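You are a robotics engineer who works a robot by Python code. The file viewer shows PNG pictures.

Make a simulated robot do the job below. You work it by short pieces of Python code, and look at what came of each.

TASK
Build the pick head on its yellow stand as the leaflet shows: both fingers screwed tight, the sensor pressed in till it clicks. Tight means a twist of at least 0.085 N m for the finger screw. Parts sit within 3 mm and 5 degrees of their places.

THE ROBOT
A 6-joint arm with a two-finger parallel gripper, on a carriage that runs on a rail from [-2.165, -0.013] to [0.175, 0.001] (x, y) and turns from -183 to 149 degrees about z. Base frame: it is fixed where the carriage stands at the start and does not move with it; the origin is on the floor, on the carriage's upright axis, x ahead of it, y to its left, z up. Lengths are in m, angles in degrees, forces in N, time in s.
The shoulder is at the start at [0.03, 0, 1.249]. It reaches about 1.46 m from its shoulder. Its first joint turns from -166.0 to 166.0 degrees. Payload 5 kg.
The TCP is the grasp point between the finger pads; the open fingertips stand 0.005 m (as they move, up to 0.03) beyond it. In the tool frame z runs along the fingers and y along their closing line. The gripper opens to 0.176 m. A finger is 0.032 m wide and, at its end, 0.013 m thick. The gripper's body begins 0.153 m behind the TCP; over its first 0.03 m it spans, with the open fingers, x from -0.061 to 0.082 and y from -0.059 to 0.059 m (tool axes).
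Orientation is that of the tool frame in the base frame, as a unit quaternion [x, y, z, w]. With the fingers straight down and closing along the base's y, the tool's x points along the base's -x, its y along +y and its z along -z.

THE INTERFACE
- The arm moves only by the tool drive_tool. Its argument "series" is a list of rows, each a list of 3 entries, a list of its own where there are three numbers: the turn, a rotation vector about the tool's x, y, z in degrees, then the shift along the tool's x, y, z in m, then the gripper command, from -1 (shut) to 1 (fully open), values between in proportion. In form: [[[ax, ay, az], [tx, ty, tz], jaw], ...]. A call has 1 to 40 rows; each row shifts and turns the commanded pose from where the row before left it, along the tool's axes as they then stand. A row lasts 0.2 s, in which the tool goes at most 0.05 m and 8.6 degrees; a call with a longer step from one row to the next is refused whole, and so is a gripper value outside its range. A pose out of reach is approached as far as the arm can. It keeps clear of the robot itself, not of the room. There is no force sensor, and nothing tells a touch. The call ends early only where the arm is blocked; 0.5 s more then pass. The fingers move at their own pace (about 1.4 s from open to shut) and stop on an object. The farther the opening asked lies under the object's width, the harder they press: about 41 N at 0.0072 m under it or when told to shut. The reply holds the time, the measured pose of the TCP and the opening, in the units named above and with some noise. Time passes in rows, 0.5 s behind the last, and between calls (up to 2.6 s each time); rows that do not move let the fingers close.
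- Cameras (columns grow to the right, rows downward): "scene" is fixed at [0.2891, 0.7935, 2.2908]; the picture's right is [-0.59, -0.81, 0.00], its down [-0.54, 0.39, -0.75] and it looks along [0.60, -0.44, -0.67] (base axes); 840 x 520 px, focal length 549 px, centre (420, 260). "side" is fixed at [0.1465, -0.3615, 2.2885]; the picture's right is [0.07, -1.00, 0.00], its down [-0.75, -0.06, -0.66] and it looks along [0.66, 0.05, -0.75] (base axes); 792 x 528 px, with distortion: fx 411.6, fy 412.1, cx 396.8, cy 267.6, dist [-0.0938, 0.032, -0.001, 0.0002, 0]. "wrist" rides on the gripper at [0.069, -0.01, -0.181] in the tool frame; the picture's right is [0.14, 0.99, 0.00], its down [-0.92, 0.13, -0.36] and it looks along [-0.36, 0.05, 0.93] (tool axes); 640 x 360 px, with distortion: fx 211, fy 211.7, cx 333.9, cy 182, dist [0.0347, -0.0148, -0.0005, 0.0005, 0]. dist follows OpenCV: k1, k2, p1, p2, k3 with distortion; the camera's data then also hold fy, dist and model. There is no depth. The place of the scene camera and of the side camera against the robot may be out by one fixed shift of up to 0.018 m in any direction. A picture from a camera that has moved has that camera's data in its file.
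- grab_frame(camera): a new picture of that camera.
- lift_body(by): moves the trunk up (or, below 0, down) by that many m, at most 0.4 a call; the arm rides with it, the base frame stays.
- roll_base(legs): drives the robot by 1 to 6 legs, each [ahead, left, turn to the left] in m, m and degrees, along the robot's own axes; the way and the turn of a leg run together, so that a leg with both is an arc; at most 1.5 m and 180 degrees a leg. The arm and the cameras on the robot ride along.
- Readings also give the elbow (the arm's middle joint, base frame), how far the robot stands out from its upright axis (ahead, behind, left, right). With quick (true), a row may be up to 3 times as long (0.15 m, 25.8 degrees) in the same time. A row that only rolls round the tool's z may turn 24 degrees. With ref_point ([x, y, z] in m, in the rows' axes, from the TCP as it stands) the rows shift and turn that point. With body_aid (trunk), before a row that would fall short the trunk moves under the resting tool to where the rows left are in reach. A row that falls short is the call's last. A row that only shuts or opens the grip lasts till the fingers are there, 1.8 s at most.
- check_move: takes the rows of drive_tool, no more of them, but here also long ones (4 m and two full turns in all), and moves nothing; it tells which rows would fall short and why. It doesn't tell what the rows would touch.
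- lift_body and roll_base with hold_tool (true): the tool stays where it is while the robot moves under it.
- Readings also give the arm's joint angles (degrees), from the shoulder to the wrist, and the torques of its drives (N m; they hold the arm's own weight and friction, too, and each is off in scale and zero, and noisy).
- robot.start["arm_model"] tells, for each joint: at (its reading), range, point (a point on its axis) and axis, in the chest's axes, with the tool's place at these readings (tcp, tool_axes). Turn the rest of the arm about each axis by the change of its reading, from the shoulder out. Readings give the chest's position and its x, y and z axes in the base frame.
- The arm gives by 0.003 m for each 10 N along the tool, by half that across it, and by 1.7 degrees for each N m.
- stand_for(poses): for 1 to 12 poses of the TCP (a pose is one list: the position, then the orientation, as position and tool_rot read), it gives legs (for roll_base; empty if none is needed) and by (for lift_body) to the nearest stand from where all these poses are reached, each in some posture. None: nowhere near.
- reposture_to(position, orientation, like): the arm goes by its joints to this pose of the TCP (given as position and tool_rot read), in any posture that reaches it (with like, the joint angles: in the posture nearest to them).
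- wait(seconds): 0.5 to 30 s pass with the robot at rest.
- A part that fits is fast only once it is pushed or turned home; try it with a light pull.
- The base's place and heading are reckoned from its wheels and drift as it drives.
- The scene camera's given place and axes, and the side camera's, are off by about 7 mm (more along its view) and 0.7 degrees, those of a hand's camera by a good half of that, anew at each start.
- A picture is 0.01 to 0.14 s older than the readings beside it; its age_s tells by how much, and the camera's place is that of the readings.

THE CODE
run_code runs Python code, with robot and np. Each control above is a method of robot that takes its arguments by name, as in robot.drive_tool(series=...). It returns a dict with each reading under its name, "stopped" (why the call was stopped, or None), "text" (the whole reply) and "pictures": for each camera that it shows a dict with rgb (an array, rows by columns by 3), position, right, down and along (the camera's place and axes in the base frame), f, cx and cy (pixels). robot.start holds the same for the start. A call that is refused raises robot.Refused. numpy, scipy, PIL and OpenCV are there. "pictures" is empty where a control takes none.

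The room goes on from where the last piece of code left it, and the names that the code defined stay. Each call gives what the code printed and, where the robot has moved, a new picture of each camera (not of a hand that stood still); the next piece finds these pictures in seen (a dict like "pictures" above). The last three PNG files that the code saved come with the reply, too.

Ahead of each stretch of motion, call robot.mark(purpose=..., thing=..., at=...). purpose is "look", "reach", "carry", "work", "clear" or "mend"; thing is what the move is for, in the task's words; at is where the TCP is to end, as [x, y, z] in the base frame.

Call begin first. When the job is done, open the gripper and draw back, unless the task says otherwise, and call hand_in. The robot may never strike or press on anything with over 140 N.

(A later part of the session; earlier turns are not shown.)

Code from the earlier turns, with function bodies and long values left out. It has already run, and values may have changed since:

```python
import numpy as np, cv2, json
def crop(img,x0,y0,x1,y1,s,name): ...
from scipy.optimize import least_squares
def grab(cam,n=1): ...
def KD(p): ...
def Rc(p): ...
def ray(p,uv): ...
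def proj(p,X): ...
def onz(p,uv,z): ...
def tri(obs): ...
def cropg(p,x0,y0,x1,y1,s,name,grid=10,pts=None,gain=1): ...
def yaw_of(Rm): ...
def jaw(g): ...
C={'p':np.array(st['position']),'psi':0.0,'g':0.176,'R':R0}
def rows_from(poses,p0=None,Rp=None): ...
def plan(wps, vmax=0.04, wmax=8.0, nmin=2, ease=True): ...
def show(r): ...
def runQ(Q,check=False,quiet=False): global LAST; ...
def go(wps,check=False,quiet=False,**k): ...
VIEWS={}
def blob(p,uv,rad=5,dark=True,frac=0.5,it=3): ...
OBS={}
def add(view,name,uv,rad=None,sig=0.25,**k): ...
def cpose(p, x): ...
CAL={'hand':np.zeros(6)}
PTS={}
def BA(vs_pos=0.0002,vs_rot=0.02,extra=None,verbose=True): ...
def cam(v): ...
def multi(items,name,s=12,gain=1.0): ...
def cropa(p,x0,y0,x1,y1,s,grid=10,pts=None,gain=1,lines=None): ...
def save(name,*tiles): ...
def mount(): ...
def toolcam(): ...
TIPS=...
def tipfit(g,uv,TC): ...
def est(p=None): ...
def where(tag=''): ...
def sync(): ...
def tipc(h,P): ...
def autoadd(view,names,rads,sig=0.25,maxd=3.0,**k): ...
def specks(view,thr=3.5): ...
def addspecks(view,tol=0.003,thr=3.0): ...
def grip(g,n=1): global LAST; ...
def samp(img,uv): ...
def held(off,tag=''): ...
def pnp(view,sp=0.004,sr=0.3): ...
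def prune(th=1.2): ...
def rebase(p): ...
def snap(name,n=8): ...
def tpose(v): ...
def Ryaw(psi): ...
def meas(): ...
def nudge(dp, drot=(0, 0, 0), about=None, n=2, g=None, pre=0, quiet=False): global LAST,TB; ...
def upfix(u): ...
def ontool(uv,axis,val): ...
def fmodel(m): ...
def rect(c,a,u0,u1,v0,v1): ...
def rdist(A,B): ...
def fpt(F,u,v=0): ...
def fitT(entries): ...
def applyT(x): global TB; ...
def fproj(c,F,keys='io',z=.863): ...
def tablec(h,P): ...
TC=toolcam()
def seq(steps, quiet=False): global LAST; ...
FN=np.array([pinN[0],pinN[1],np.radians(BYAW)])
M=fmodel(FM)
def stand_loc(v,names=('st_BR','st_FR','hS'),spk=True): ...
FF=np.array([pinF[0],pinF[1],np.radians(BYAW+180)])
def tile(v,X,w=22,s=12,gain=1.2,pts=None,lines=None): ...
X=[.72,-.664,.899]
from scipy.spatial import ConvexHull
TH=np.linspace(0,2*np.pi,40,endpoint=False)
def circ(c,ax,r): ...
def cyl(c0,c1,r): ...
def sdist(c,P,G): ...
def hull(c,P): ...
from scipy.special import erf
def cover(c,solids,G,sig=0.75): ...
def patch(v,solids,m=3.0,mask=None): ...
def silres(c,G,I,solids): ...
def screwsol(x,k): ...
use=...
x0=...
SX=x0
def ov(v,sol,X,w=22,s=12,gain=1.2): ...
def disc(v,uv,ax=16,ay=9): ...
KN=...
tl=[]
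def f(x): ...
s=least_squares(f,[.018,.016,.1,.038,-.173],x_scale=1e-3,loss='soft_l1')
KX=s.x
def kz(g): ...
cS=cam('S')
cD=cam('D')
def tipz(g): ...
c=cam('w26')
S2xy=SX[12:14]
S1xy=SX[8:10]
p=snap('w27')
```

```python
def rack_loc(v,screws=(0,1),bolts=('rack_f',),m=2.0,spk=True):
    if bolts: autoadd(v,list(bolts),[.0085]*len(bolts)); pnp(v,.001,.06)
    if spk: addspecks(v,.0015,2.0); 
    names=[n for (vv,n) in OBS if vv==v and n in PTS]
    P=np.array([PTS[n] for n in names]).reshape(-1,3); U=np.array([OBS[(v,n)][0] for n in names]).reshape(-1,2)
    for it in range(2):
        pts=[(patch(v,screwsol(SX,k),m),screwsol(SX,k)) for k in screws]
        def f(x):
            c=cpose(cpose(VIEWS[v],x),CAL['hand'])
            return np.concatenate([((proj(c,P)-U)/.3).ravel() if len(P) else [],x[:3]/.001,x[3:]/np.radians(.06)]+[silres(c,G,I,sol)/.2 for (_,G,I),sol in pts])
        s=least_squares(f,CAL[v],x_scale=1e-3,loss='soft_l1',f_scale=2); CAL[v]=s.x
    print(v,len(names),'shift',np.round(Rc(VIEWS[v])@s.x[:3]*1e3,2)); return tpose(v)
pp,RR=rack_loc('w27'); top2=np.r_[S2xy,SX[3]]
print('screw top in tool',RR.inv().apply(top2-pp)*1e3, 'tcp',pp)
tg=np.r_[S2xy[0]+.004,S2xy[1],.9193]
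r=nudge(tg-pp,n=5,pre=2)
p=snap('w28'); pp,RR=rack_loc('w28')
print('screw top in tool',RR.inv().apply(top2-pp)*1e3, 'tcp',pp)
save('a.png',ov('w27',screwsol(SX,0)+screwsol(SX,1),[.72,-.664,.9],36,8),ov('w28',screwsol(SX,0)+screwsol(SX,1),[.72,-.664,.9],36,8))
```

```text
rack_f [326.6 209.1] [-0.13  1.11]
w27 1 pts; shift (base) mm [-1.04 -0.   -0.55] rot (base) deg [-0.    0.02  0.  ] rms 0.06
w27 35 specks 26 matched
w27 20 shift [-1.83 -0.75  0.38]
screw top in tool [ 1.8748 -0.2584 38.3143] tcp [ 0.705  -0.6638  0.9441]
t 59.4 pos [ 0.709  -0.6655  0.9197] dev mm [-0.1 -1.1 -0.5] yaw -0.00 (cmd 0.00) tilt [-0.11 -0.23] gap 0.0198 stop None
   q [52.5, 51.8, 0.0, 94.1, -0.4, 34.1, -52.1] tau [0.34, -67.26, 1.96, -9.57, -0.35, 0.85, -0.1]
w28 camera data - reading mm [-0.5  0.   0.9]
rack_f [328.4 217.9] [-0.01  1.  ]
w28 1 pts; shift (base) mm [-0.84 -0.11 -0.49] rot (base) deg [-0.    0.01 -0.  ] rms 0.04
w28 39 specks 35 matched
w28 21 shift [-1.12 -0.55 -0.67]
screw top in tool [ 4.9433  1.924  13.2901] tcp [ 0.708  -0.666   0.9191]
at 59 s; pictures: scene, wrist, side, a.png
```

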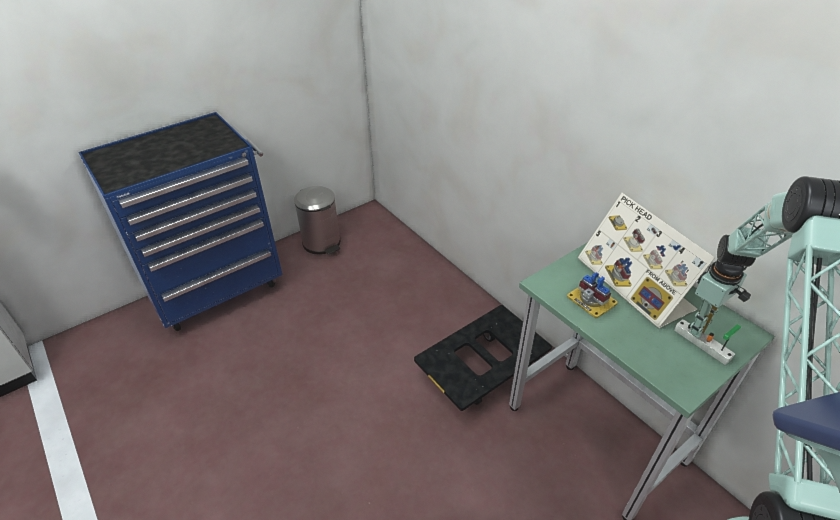

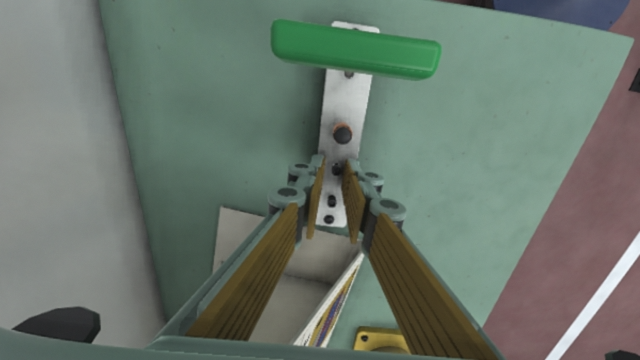

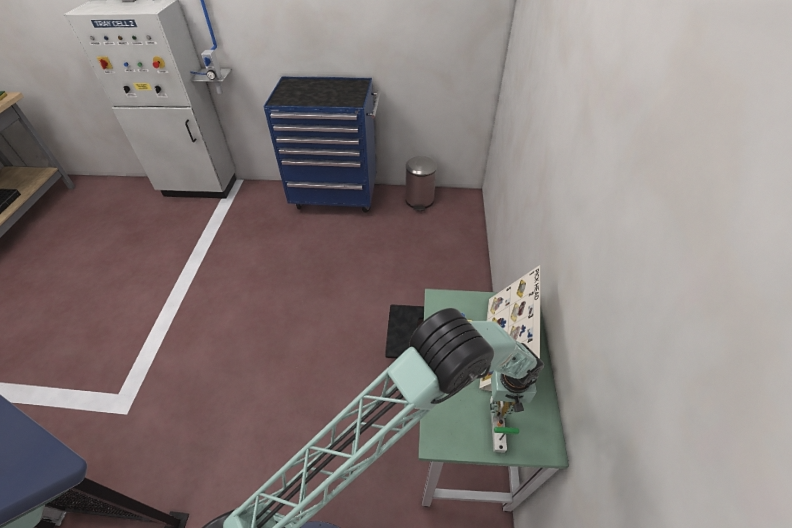

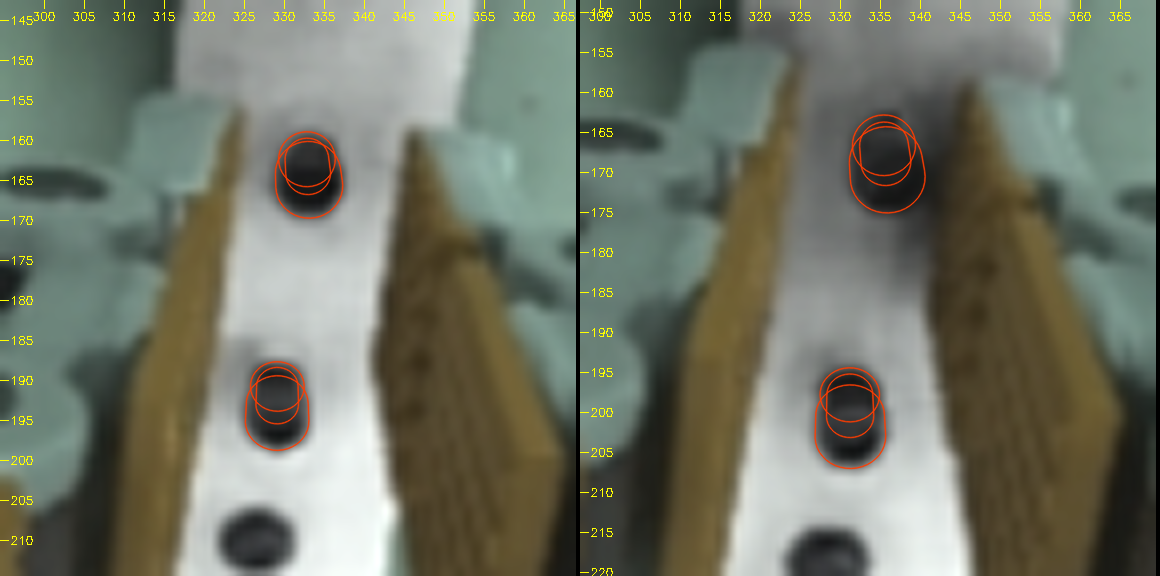

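```python
r=nudge([-0.0005,0.0017,0],n=1)
p=snap('w29'); pp,RR=rack_loc('w29')
ST=RR.inv().apply(top2-pp); print('screw top in tool',ST*1e3, 'tcp',pp)
if abs(ST[1])<.0008:
    r=grip(0.0); p=snap('w30')
    save('a.png',ov('w29',screwsol(SX,0)+screwsol(SX,1),[.71,-.664,.9],26,11,1.6),ov('w30',[],[.71,-.664,.9],26,11,1.6))
```

```text
t 59.9 pos [ 0.7081 -0.6631  0.9181] dev mm [-0.5 -0.4 -2.1] yaw -0.00 (cmd 0.00) tilt [-0.11 -0.23] gap 0.0198 stop None
   q [52.4, 51.6, 0.0, 94.5, -0.5, 33.8, -51.9] tau [0.41, -66.73, 1.5, -9.41, -0.43, 0.94, -0.12]
w29 camera data - reading mm [-0.6  0.3  1.2]
rack_f [326.2 219.1] [0.37 0.06]
w29 1 pts; shift (base) mm [-0.01 -0.37 -0.02] rot (base) deg [-0.  0. -0.] rms 0.02
w29 36 specks 34 matched
w29 21 shift [-0.55 -0.75  0.61]
screw top in tool [ 4.5587 -0.2327 12.9532] tcp [ 0.7076 -0.6638  0.9187]
t 60.7 pos [ 0.7081 -0.663   0.9182] dev mm [-0.5 -0.3 -2. ] yaw -0.00 (cmd 0.00) tilt [-0.11 -0.23] gap 0.0093 stop None
   q [52.4, 51.6, 0.0, 94.5, -0.5, 33.8, -51.9] tau [0.54, -67.99, 1.8, -10.31, -0.28, 1.09, -0.07]
w30 camera data - reading mm [-0.6  0.3  1.2]
at 61 s; pictures: scene, wrist, side, a.png
```

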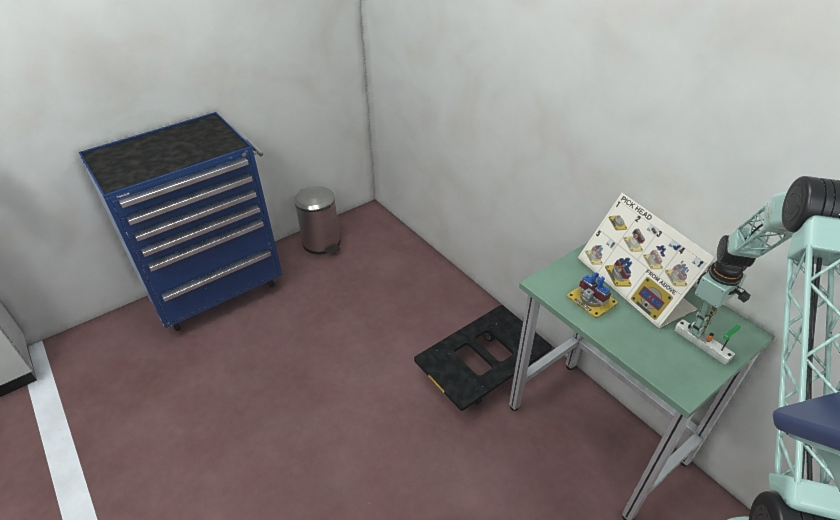

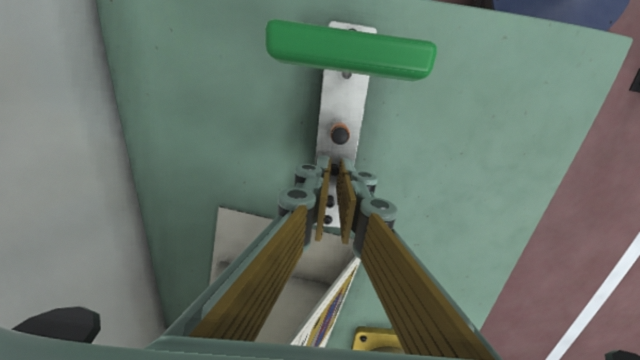

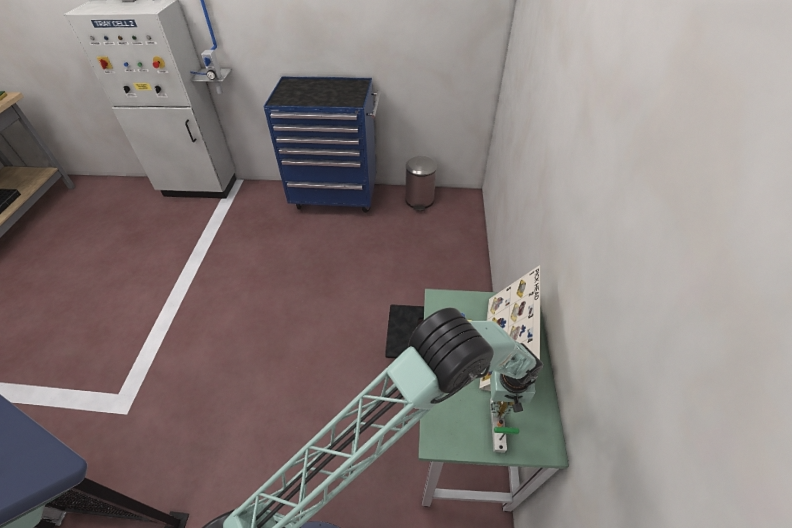

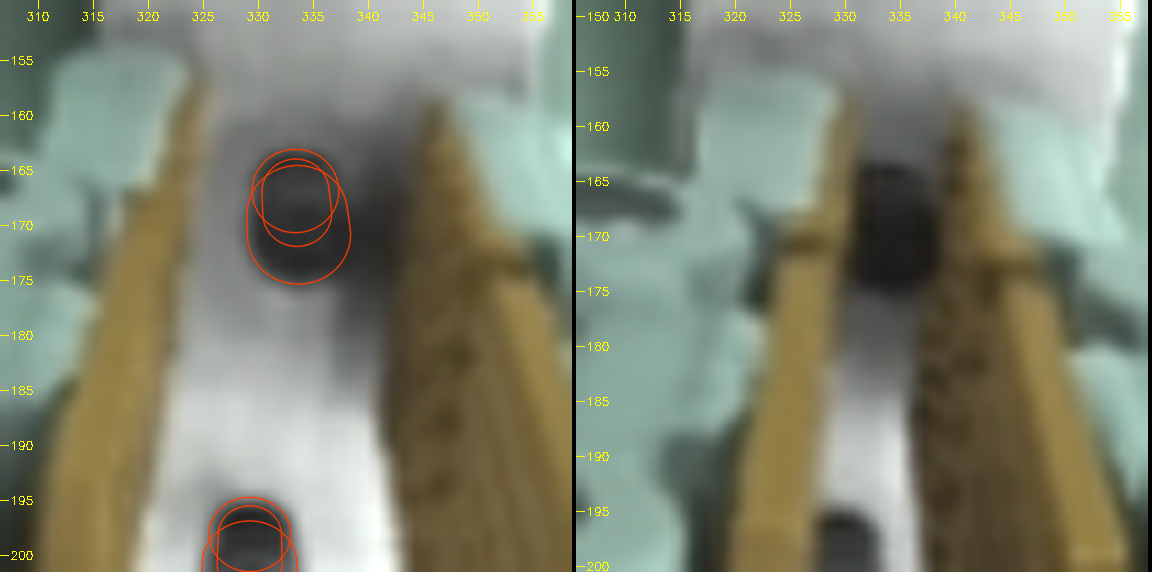

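```python
robot.mark(purpose='carry',thing='first finger screw',at=[1.0826,-0.532,0.97])
r=seq([([0,0,z],0,0.0) for z in(.003,.006,.01,.014,.012)])
p=snap('w31',16)
def heldsol(top,ax=(0,0,1),L=.014,rh=.0046,hh=.006,rs=.0027):
    top=np.array(top); ax=np.array(ax,float)/np.linalg.norm(ax); return [cyl(top,top+ax*hh,rh),cyl(top+ax*hh,top+ax*(hh+L),rs)]
ST[1]=0
save('a.png',cropa(p,315,148,355,198,16,grid=5,gain=1.3),cropa(p,315,148,355,198,16,grid=5,gain=1.3,lines=[hull(TC,P) for P in heldsol(ST)]))
S4=grab('scene',16); save('b.png',cropa(S4,680,300,730,350,16,grid=5))
```

```text
t 62.2 pos [ 0.7099 -0.6628  0.965 ] dev mm [ 1.3 -0.1 -0.2] yaw -0.00 (cmd 0.00) tilt [-0.11 -0.23] gap 0.0093 stop None
   q [52.4, 48.5, 0.0, 94.3, -0.4, 37.2, -52.0] tau [-0.36, -66.05, 0.59, -10.77, -0.4, 0.9, 0.02]
w31 camera data - reading mm [ 0.1  0.  -0.9]
at 62 s; pictures: scene, wrist, side, a.png, b.png
```

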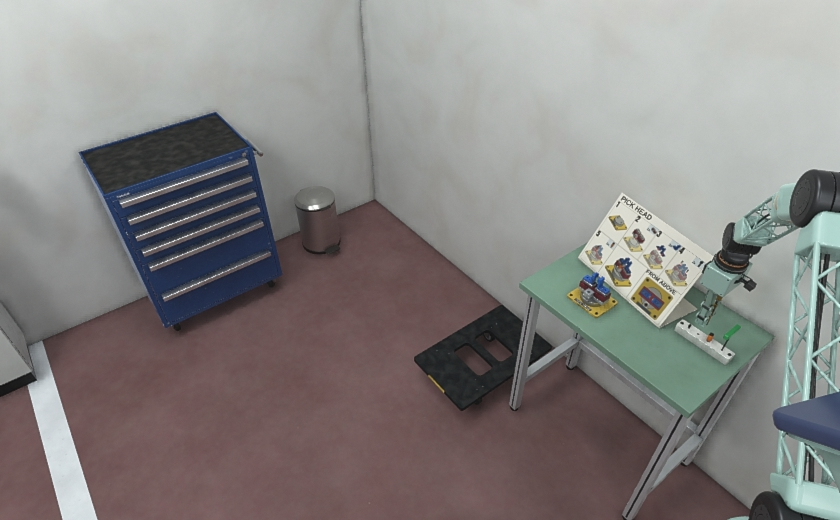

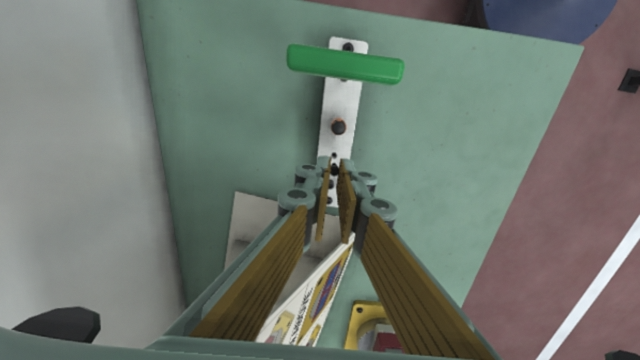

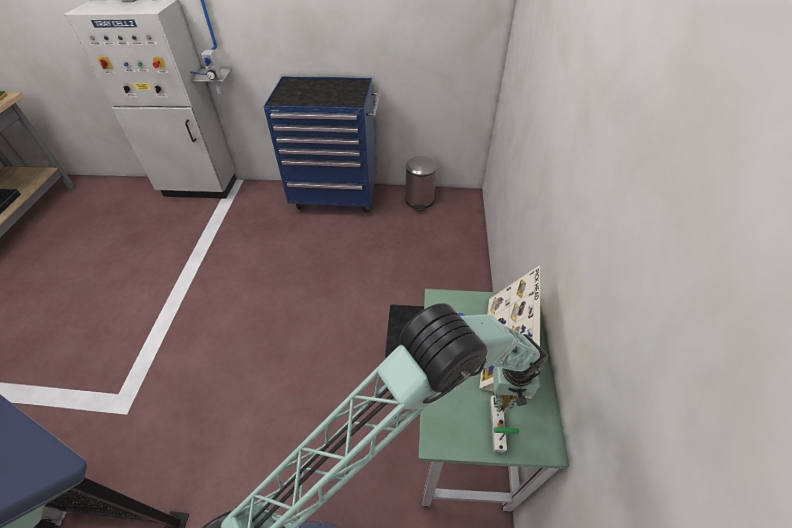

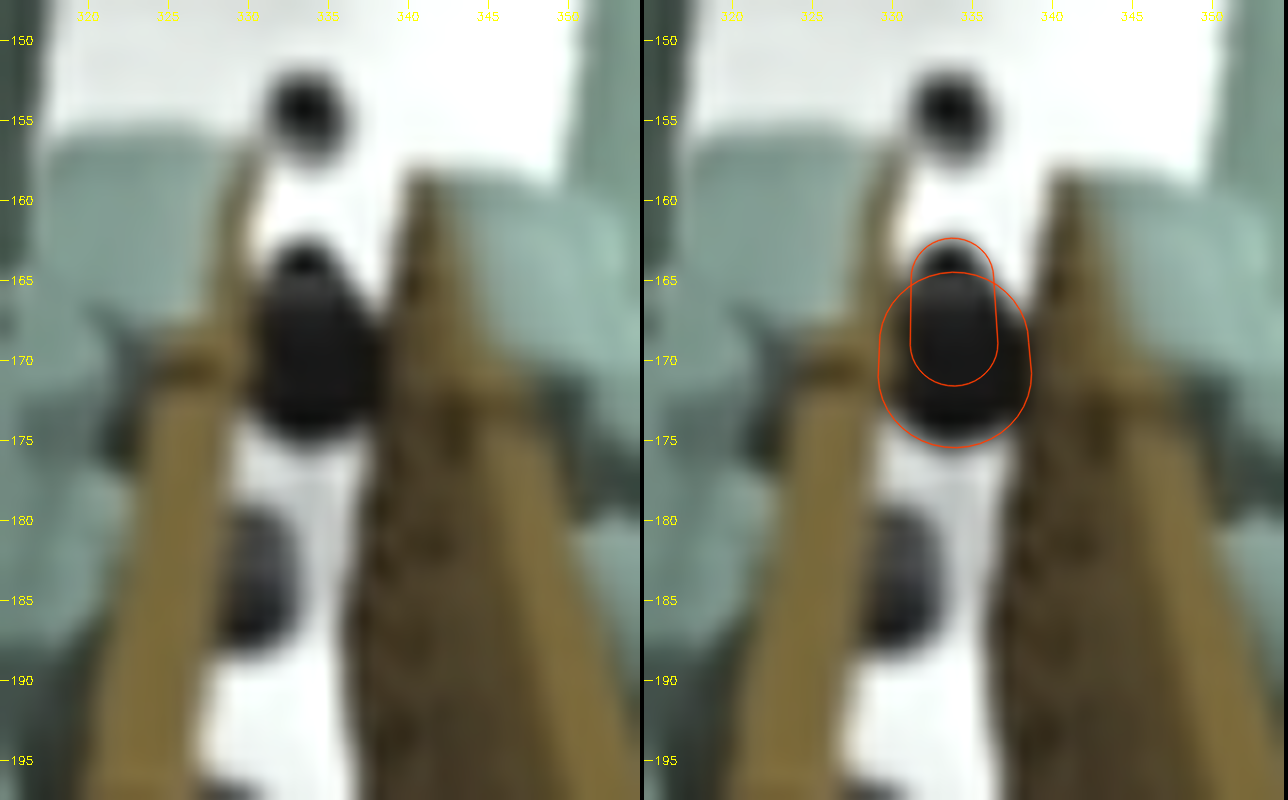

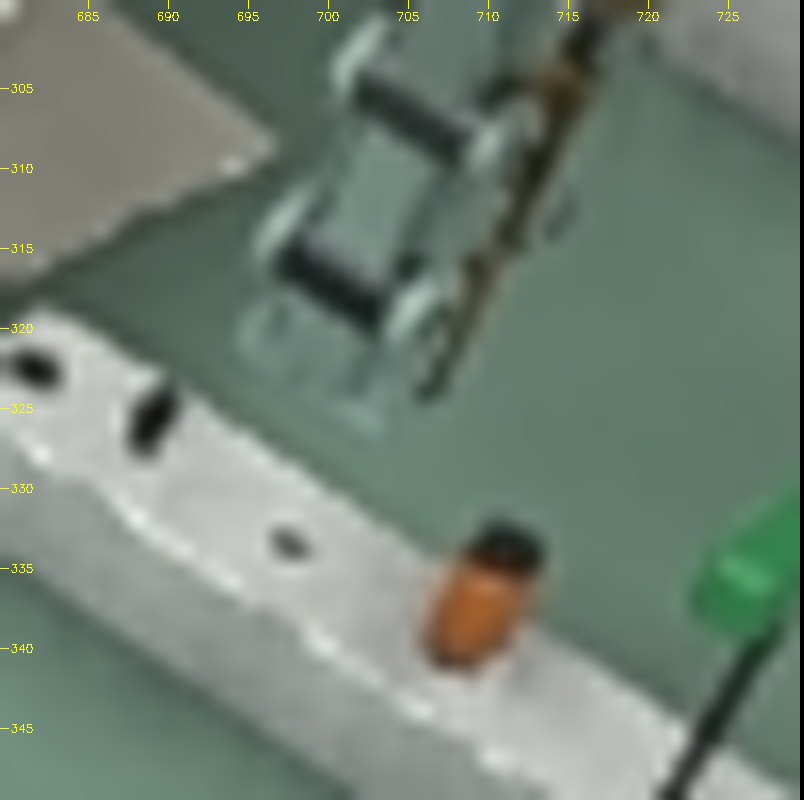

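```python
ZF=0.9470; TIP=ST+[0,0,.022]
tg=np.r_[PTS['hF'][:2],ZF]-Ryaw(0).apply(TIP); print(tg)
r=go([((0.712,-0.63,0.995),0,0),((0.74,-0.57,1.02),0,0),((0.82,-0.54,1.032),0,0),((1.065,-0.532,1.034),0,0),((tg[0]-.0005,tg[1]+.0005,1.018),0,0),((tg[0]-.0005,tg[1]+.0005,tg[2]+.007),0,0)],vmax=0.035)
p=snap('w32',12); pp,RR=stand_loc('w32')
e=pp+RR.apply(TIP)-np.r_[PTS['hF'][:2],ZF]; print('tip - hole mm',e*1e3)
c=cam('w32')
save('a.png',cropa(p,300,70,390,200,8,gain=1.5,pts=np.vstack([fproj(c,F,list(M),z=ZF-.0079) for F in(FN,FF)])),cropa(p,318,150,350,190,16,grid=5,gain=2))
```

```text
[ 1.0827 -0.5321  0.982 ]
t 66.1 pos [ 1.0837 -0.533   0.9876] dev mm [ 1.5 -1.4 -1.4] yaw -0.00 (cmd 0.00) tilt [ 0.   -0.23] gap 0.0093 stop None
   q [31.0, 62.8, 0.0, 55.9, -0.3, 61.3, -30.8] tau [0.91, -78.54, 1.58, -14.93, -0.48, 1.06, 0.01]
w32 camera data - reading mm [-1.1  0.7 -0.7]
st_BR [305.8  62.4] [0.05 1.09]
st_FR [383.1  74.1] [0.01 0.63]
hS [370.8 126.2] [0.48 0.78]
w32 3 pts; shift (base) mm [-0.75 -0.36 -0.17] rot (base) deg [ 0.    0.02 -0.03] rms 0.18
st_BR [306.   63.2] [-0.15  0.25]
st_FR [383.3  74.9] [-0.11 -0.13]
hS [371. 127.] [ 0.29 -0.03]
w32 3 pts; shift (base) mm [-0.75 -0.36 -0.18] rot (base) deg [ 0.    0.02 -0.03] rms 0.18
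w32 3 specks 3 matched
w32 5 pts; shift (base) mm [-0.75 -0.36  0.05] rot (base) deg [ 0.01  0.02 -0.04] rms 0.15
tip - hole mm [ 0.0605 -1.3859  5.6935]
at 66 s; pictures: scene, wrist, side, a.png
```

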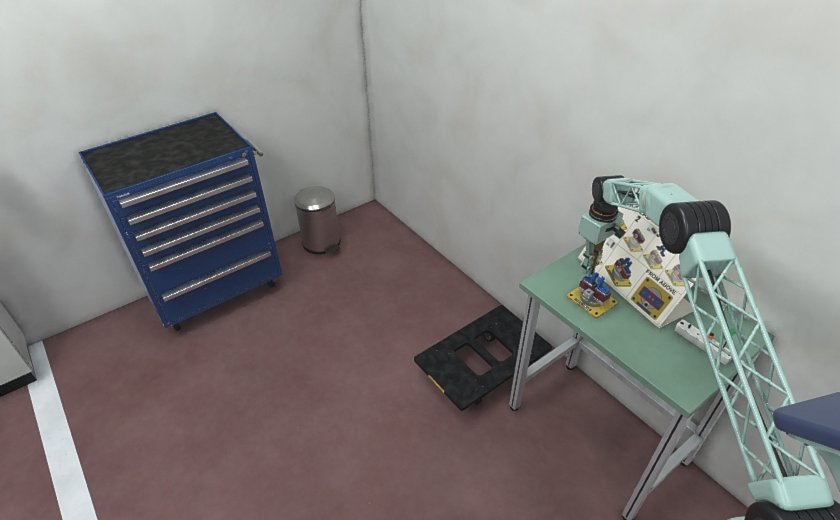

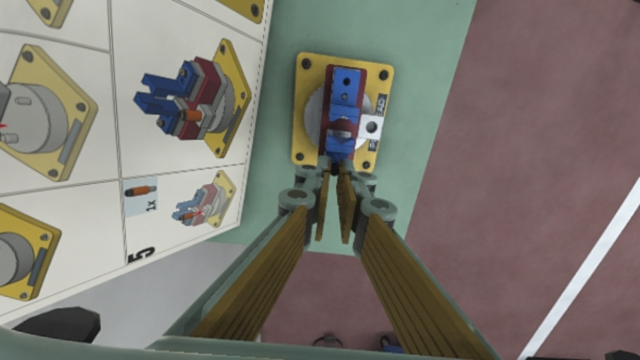

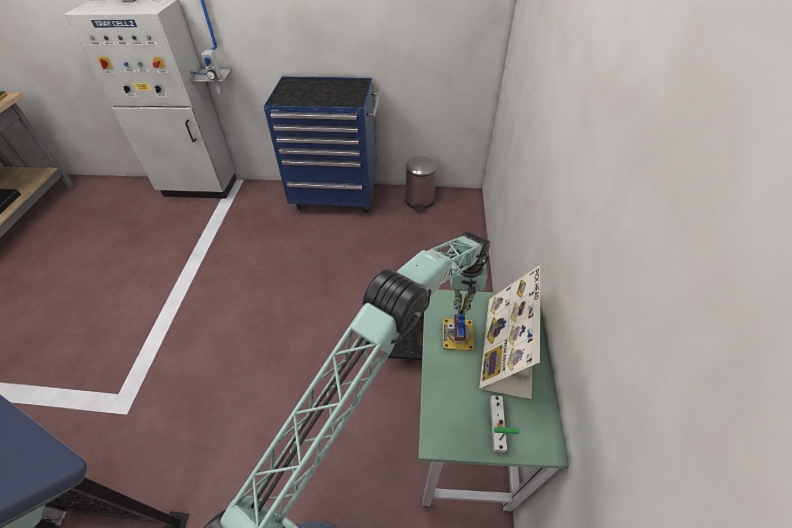

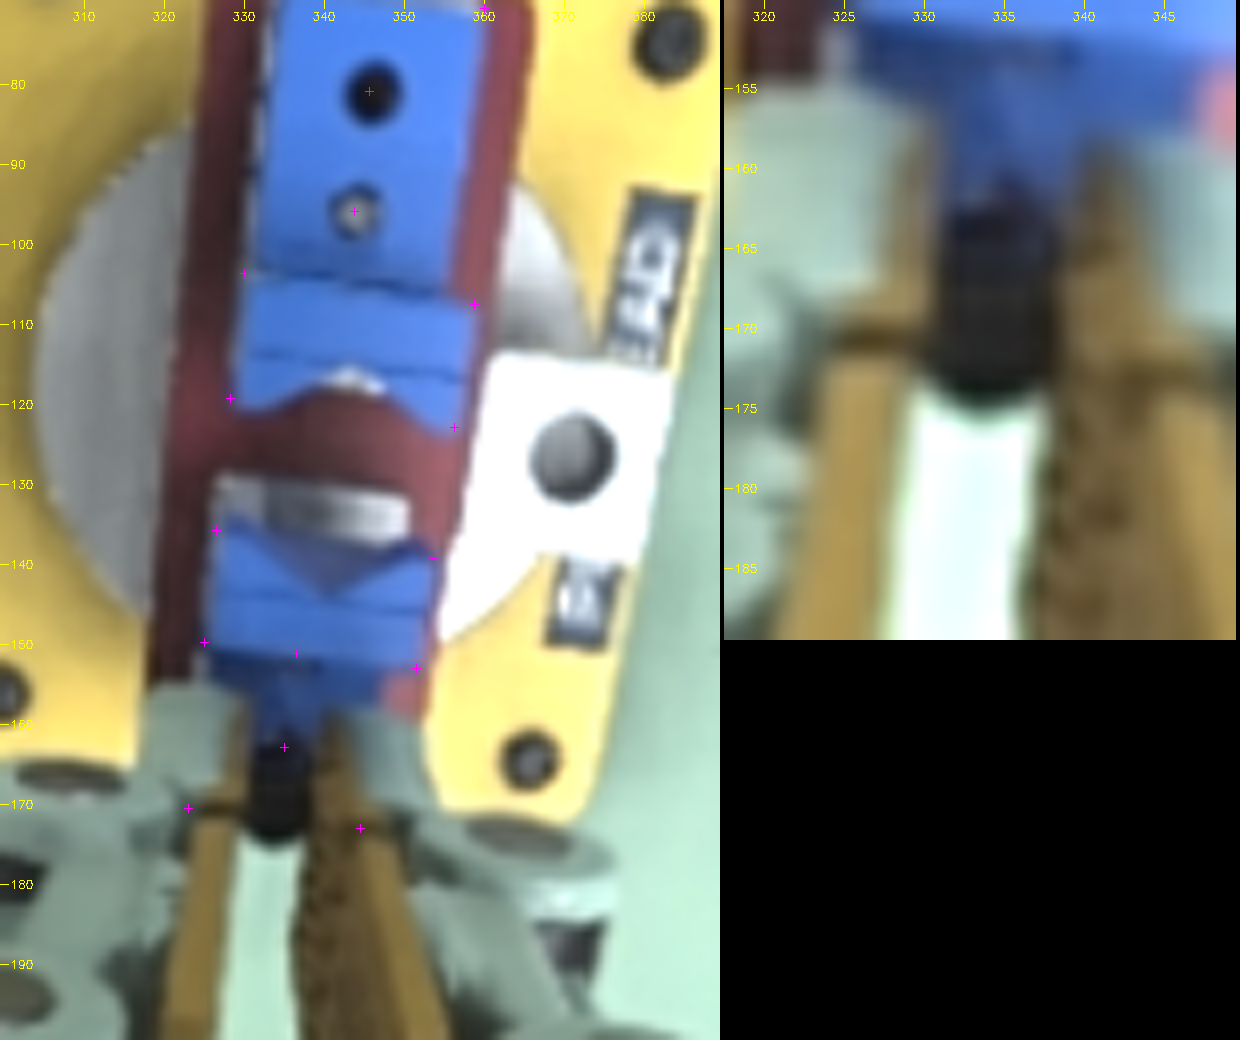

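```python
HF=np.r_[onz(cam('w26'),blob(VIEWS['w26'],(331,170.3),5),ZF)]; HN=onz(cam('w25'),blob(VIEWS['w25'],(343.7,101.2),7),ZF); print(HF,PTS['hF'],HN,onz(cam('w26'),blob(VIEWS['w26'],(340.5,101.8),6),ZF),PTS['hN'])
HF=(HF+np.r_[PTS['hF'][:2],ZF])/2
r=nudge([-e[0],-e[1]*.95,-0.003],n=2,pre=1)
p=snap('w33',12); pp,RR=stand_loc('w33',('st_BR','st_FR','hS','st_FL'))
e=pp+RR.apply(TIP)-HF; print('tip - hole mm',e*1e3)
save('a.png',cropa(p,318,150,350,190,16,grid=5,gain=2,pts=proj(cam('w33'),HF)))
```

```text
[ 1.0786 -0.5318  0.947 ] [ 1.0781 -0.5321  0.9384] [ 0.9982 -0.5324  0.947 ] [ 0.9983 -0.5326  0.947 ] [ 0.9981 -0.533   0.9384]
t 66.8 pos [ 1.0838 -0.5311  0.9854] dev mm [ 1.7 -0.8 -0.6] yaw -0.00 (cmd 0.00) tilt [-0.11 -0.23] gap 0.0093 stop None
   q [31.0, 62.8, 0.0, 56.1, -0.3, 61.1, -30.8] tau [1.35, -78.36, 2.56, -15.92, -0.48, 0.84, 0.09]
w33 camera data - reading mm [-0.6 -0.2  0. ]
st_BR [304.1  61.9] [0.29 1.4 ]
st_FR [382.1  73.7] [0.34 0.82]
hS [369.5 126.1] [0.95 1.23]
st_FL [364.7 164.4] [0.31 0.71]
w33 4 pts; shift (base) mm [-1.03 -0.73 -0.3 ] rot (base) deg [ 0.    0.01 -0.03] rms 0.23
st_BR [304.5  63. ] [-0.18  0.29]
st_FR [382.5  74.7] [-0.07 -0.21]
hS [370.  127.2] [0.45 0.08]
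st_FL [365.1 165.2] [-0.09 -0.13]
w33 4 pts; shift (base) mm [-1.01 -0.73 -0.29] rot (base) deg [ 0.    0.01 -0.03] rms 0.22
w33 3 specks 3 matched
w33 6 pts; shift (base) mm [-1.02 -0.74 -0.04] rot (base) deg [ 0.01  0.01 -0.03] rms 0.2
tip - hole mm [-0.3235 -0.0735  3.4185]
at 67 s; pictures: scene, wrist, side, a.png
```

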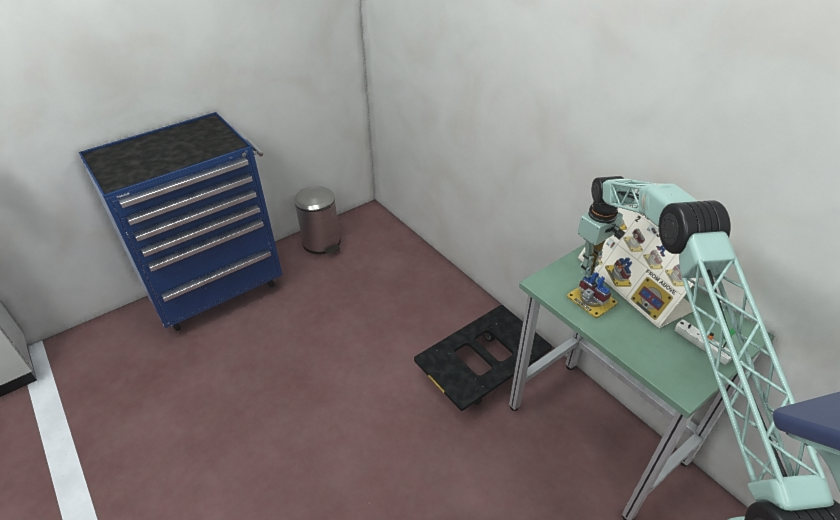

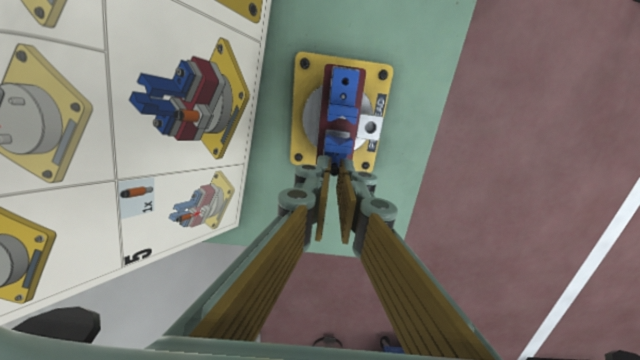

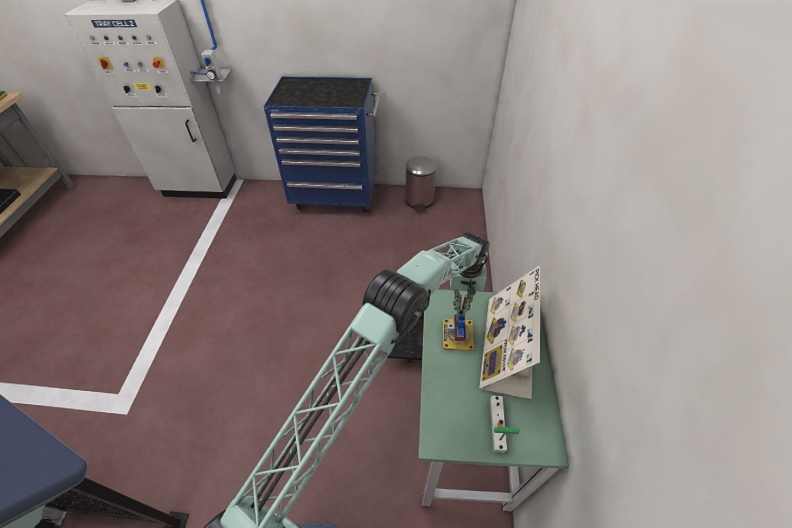

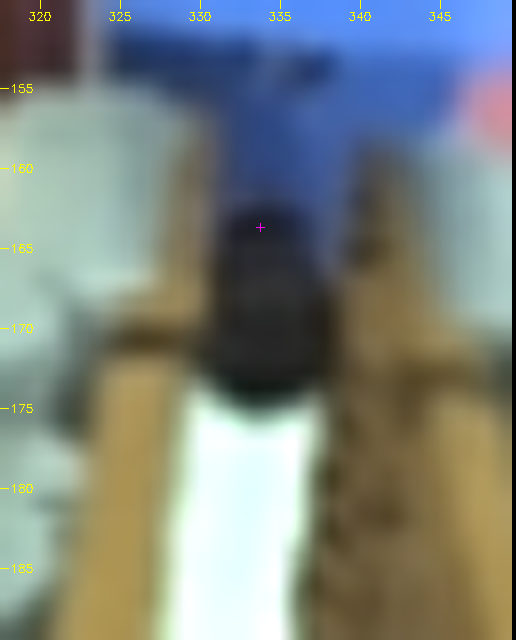

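```python
import io,contextlib
def Q_(f,*a,**k):
    with contextlib.redirect_stdout(io.StringIO()): return f(*a,**k)
r=nudge([0.0002,0,-0.007],n=4,pre=1)
p=snap('w34',12); pp,RR=Q_(stand_loc,'w34',('st_BR','st_FR','hS','st_FL'))
e=pp+RR.apply(TIP)-HF; print('tip - hole mm',e*1e3,'true-cmd',(pp-C['p'])*1e3)
if e[2]<-.002:
    r=nudge([0,0,-0.007],n=4)
    p=snap('w35',12); pp,RR=Q_(stand_loc,'w35',('st_BR','st_FR','hS','st_FL'))
    e=pp+RR.apply(TIP)-HF; print('tip - hole mm',e*1e3,'true-cmd',(pp-C['p'])*1e3)
save('a.png',cropa(VIEWS['w34'],318,150,350,190,16,grid=5,gain=2),cropa(p,318,150,350,190,16,grid=5,gain=2))
```

```text
t 68.0 pos [ 1.0833 -0.5305  0.9775] dev mm [ 1.  -0.2 -1.5] yaw -0.00 (cmd 0.00) tilt [-0.11 -0.23] gap 0.0093 stop None
   q [30.9, 63.2, 0.0, 56.1, -0.3, 60.7, -30.7] tau [0.03, -80.42, 2.81, -15.35, -0.41, 1.0, 0.08]
w34 camera data - reading mm [0.2 0.7 0.6]
tip - hole mm [ 0.2122  0.3782 -4.3403] true-cmd [ 0.9449 -1.1588 -1.3608]
t 69.0 pos [ 1.0837 -0.5308  0.9707] dev mm [ 1.4 -0.5 -1.3] yaw -0.00 (cmd 0.00) tilt [-0.11 -0.23] gap 0.0093 stop None
   q [31.0, 63.5, 0.0, 56.3, -0.3, 60.3, -30.8] tau [0.43, -75.93, 1.61, -12.45, -0.61, 0.77, -0.08]
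w35 camera data - reading mm [-0.3  0.6  1.8]
tip - hole mm [ -0.5014  -0.3694 -10.4279] true-cmd [ 0.1968 -1.911  -0.4438]
at 69 s; pictures: scene, wrist, side, a.png
```

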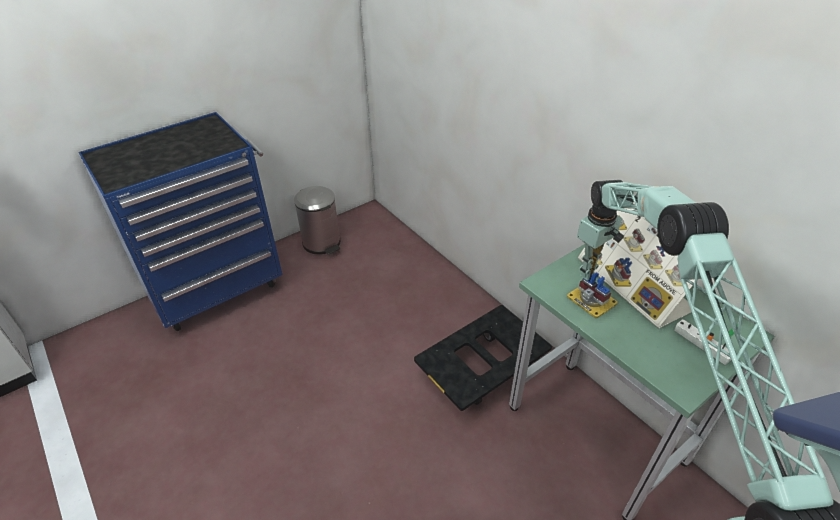

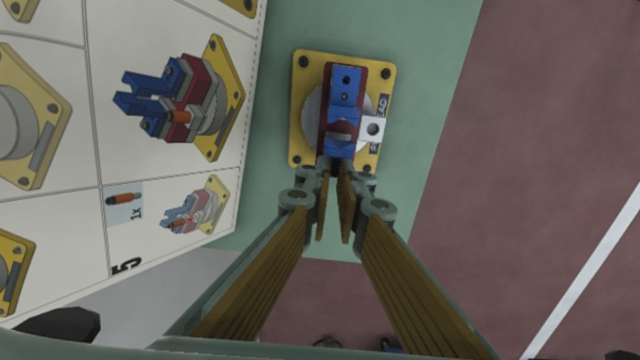

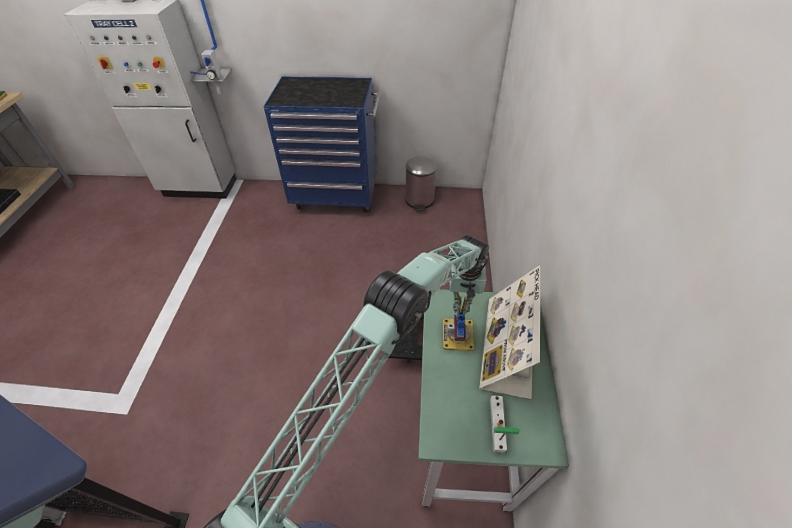

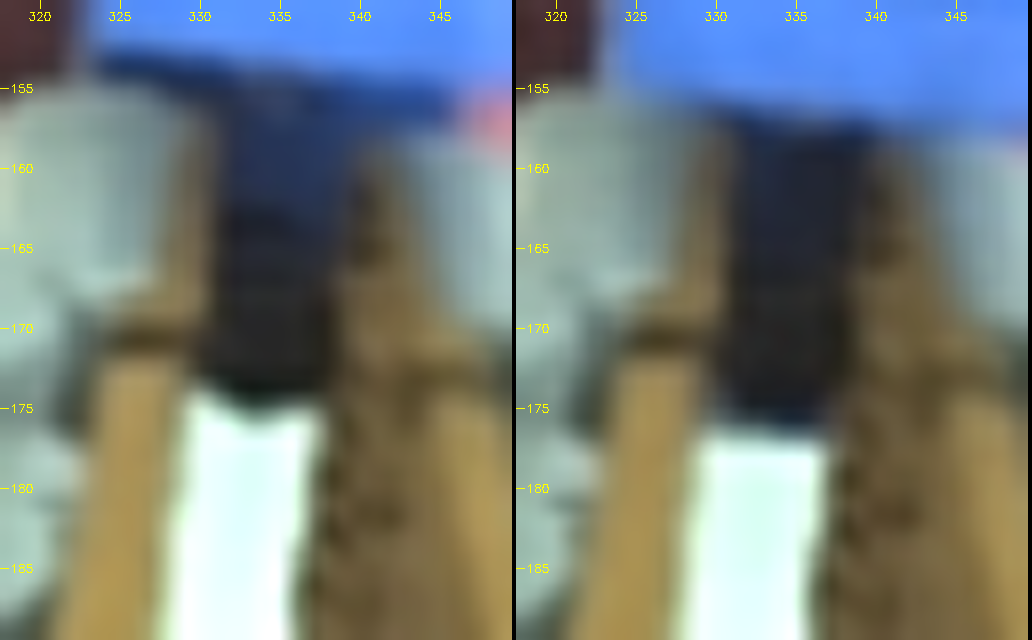

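```python
robot.mark(purpose='clear',thing='first finger screw',at=[1.08,-0.531,1.015])
r=seq([([0,0,0],0,.02),([0,0,.004],0,.02),([0,0,.012],0,.02),([0,0,.018],0,.02),([0,0,.012],0,.02)])
p=snap('w36',12); pp,RR=Q_(stand_loc,'w36',('st_BR','st_FR','hS','st_FL'))
def insol(H,h,L=None): # screw standing in a foot: head top h above the foot
    return [cyl(H+[0,0,h],H+[0,0,h-.006],.0046),cyl(H+[0,0,max(h-.006,1e-4)],H,.0027)]
save('a.png',ov('w36',[],HF,20,14,1.6),ov('w36',insol(HF,.0116),HF,20,14,1.6))
```

```text
t 70.8 pos [ 1.0845 -0.5305  1.0166] dev mm [ 2.2 -0.2 -1.4] yaw -0.00 (cmd 0.00) tilt [ 0.   -0.23] gap 0.0201 stop None
   q [30.9, 61.3, 0.0, 55.5, -0.3, 63.2, -30.7] tau [-0.4, -77.18, 2.48, -14.78, -0.34, 1.0, -0.09]
w36 camera data - reading mm [-1.9  1.5  0.5]
at 71 s; pictures: scene, wrist, side, a.png
```

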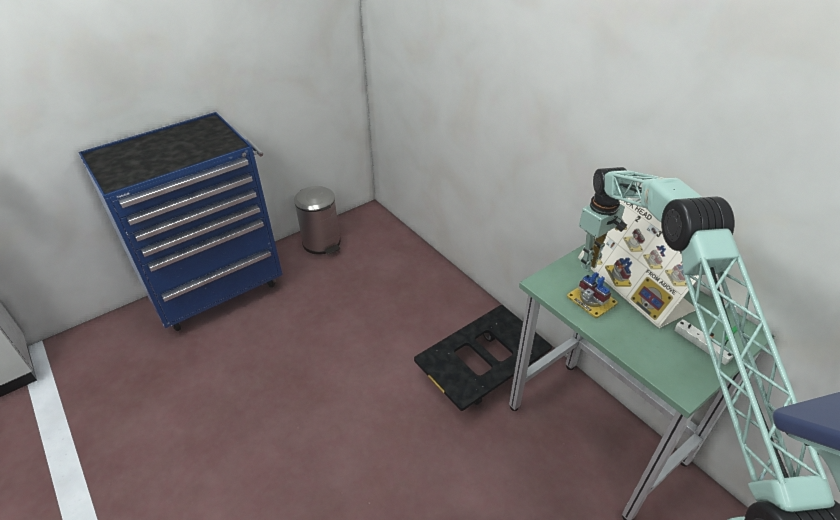

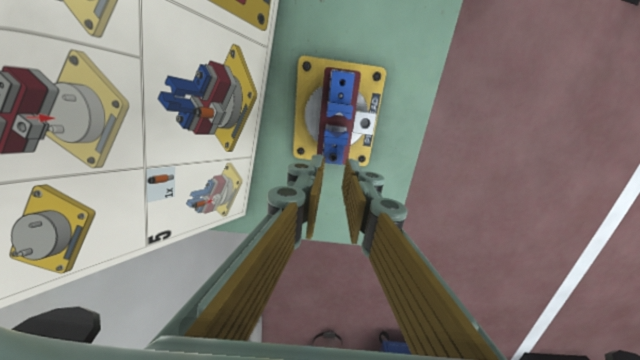

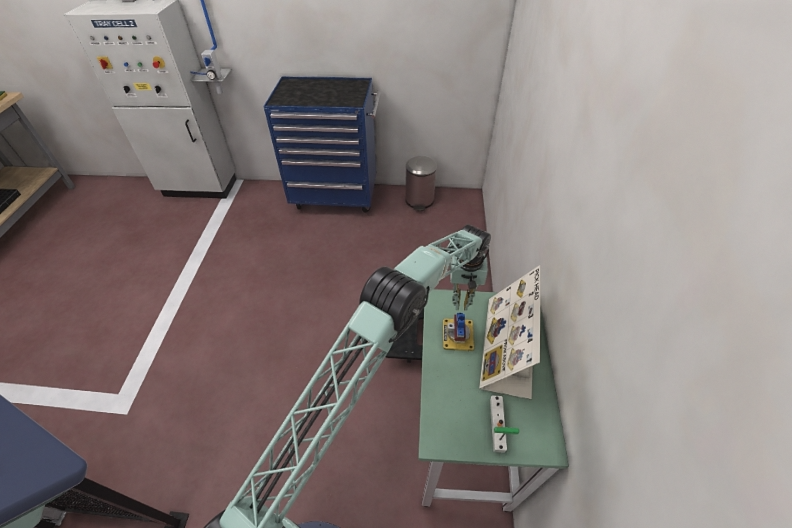

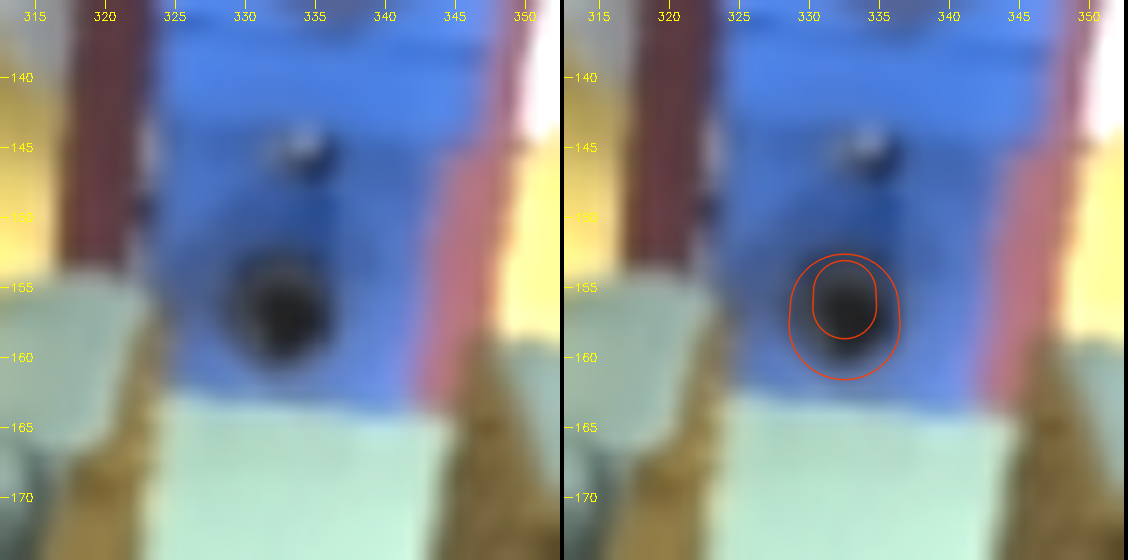

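```python
top1=np.r_[S1xy,SX[3]]; ps=-30
g1=top1[:2]-Ryaw(ps).apply([-.002,0,0])[:2]; print(g1)
robot.mark(purpose='reach',thing='second finger screw',at=[float(g1[0]),float(g1[1]),0.9193])
r=go([((1.05,-0.532,1.024),0,.02),((0.80,-0.55,1.02),-15,.02),((0.738,-0.625,0.995),ps,.02),((g1[0]+.001,g1[1]+.0005,0.968),ps,.02),((g1[0]+.001,g1[1]+.0005,0.936),ps,.02)])
p=snap('w37'); 
autoadd('w37',['rack_n'],[.0095]); pnp('w37',.001,.06)
pp,RR=rack_loc('w37',screws=(0,),bolts=())
print('screw top in tool',RR.inv().apply(top1-pp)*1e3, 'tcp',pp)
save('a.png',ov('w37',screwsol(SX,0),top1,40,10))
```

```text
[ 0.7363 -0.6631]
t 74.1 pos [ 0.7407 -0.6639  0.9347] dev mm [ 3.4 -1.3 -1.3] yaw -29.80 (cmd -30.00) tilt [-0.03 -0.11] gap 0.0201 stop None
   q [50.9, 51.6, 0.0, 91.4, -0.1, 36.9, -20.9] tau [0.98, -66.86, 1.98, -10.86, -0.45, 0.9, 0.09]
w37 camera data - reading mm [-2.3  2.2  0.4]
out rack_n
Traceback (most recent call last):
  File "code64", line 7, in <module>
    autoadd('w37',['rack_n'],[.0095]); pnp('w37',.001,.06)
                                       ~~~^^^^^^^^^^^^^^^^
  File "code25", line 10, in pnp
    s=least_squares(f,np.zeros(6),x_scale=1e-3,loss='soft_l1',f_scale=2); CAL[view]=s.x
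  File "code25", line 9, in <lambda>
    f=lambda x:np.r_[((proj(cpose(cpose(VIEWS[view],x),CAL['hand']),P)-U)/S).ravel(),x[:3]/sp,x[3:]/np.radians(sr)]
                       ~~~~^^^^^^^^^^^^^^^^^^^^^^^^^^^^^^^^^^^^^^^^^^^
  File "code2", line 27, in proj
    uv=cv2.projectPoints(Xc,np.zeros(3),np.zeros(3),K,D)[0].reshape(-1,2)
       ^^^^^^^^^^^^^^^^^^^^^^^^^^^^^^^^^^^^^^^^^^^^^^^^^^^^^^^^^^^^
AttributeError: 'NoneType' object has no attribute 'reshape'
at 74 s; pictures: scene, wrist, side
```

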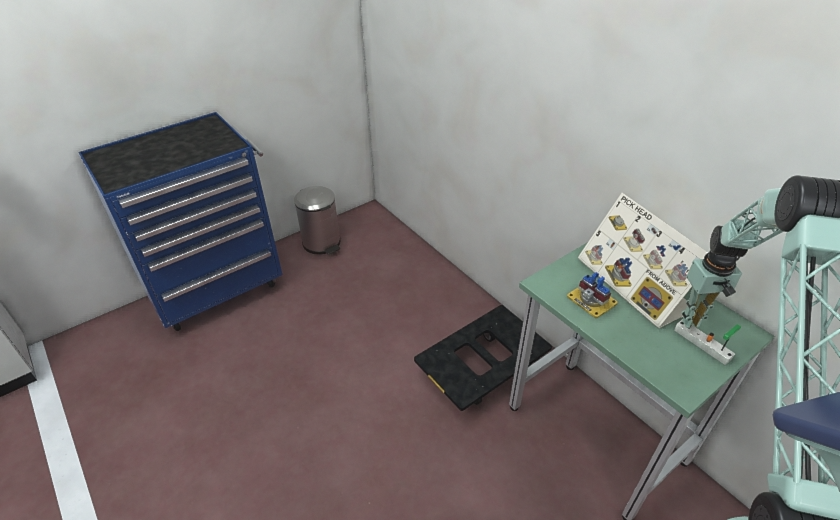

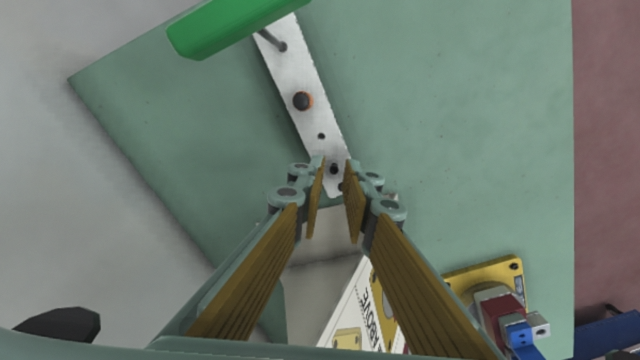

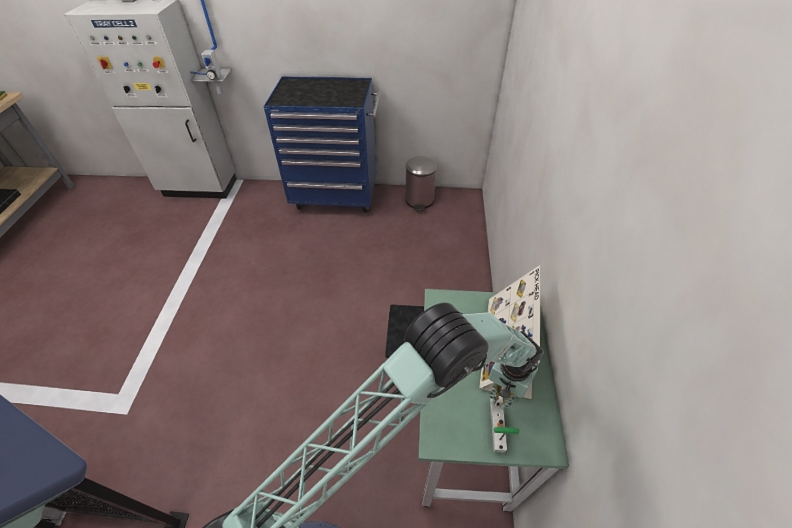

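```python
PTS['rh2']=np.r_[SX[10:12],SX[5]]
def autoadd1(v,n,r,maxd=5): autoadd(v,[n],[r],maxd=maxd)
autoadd1('w37','rh2',.007); autoadd1('w37','st_FR',.009); pnp('w37',.0015,.06)
pp,RR=rack_loc('w37',screws=(0,),bolts=())
print('screw top in tool',RR.inv().apply(top1-pp)*1e3, 'tcp',pp,'true-cmd',(pp-C['p'])*1e3)
save('a.png',ov('w37',screwsol(SX,0),top1,40,10))
```

```text
rh2 [318.9 134.2] [1.93 1.52]
st_FR [513.2 265.8] [0.2  0.14]
w37 2 pts; shift (base) mm [-2.23 -1.06  1.34] rot (base) deg [ 0.   -0.   -0.01] rms 0.06
w37 46 specks 39 matched
w37 34 shift [-2.66 -0.66  0.98]
screw top in tool [ 0.3708  0.3475 29.907 ] tcp [ 0.7382 -0.6645  0.9357] true-cmd [ 0.9033 -1.985  -0.2876]
at 74 s; pictures: a.png
```

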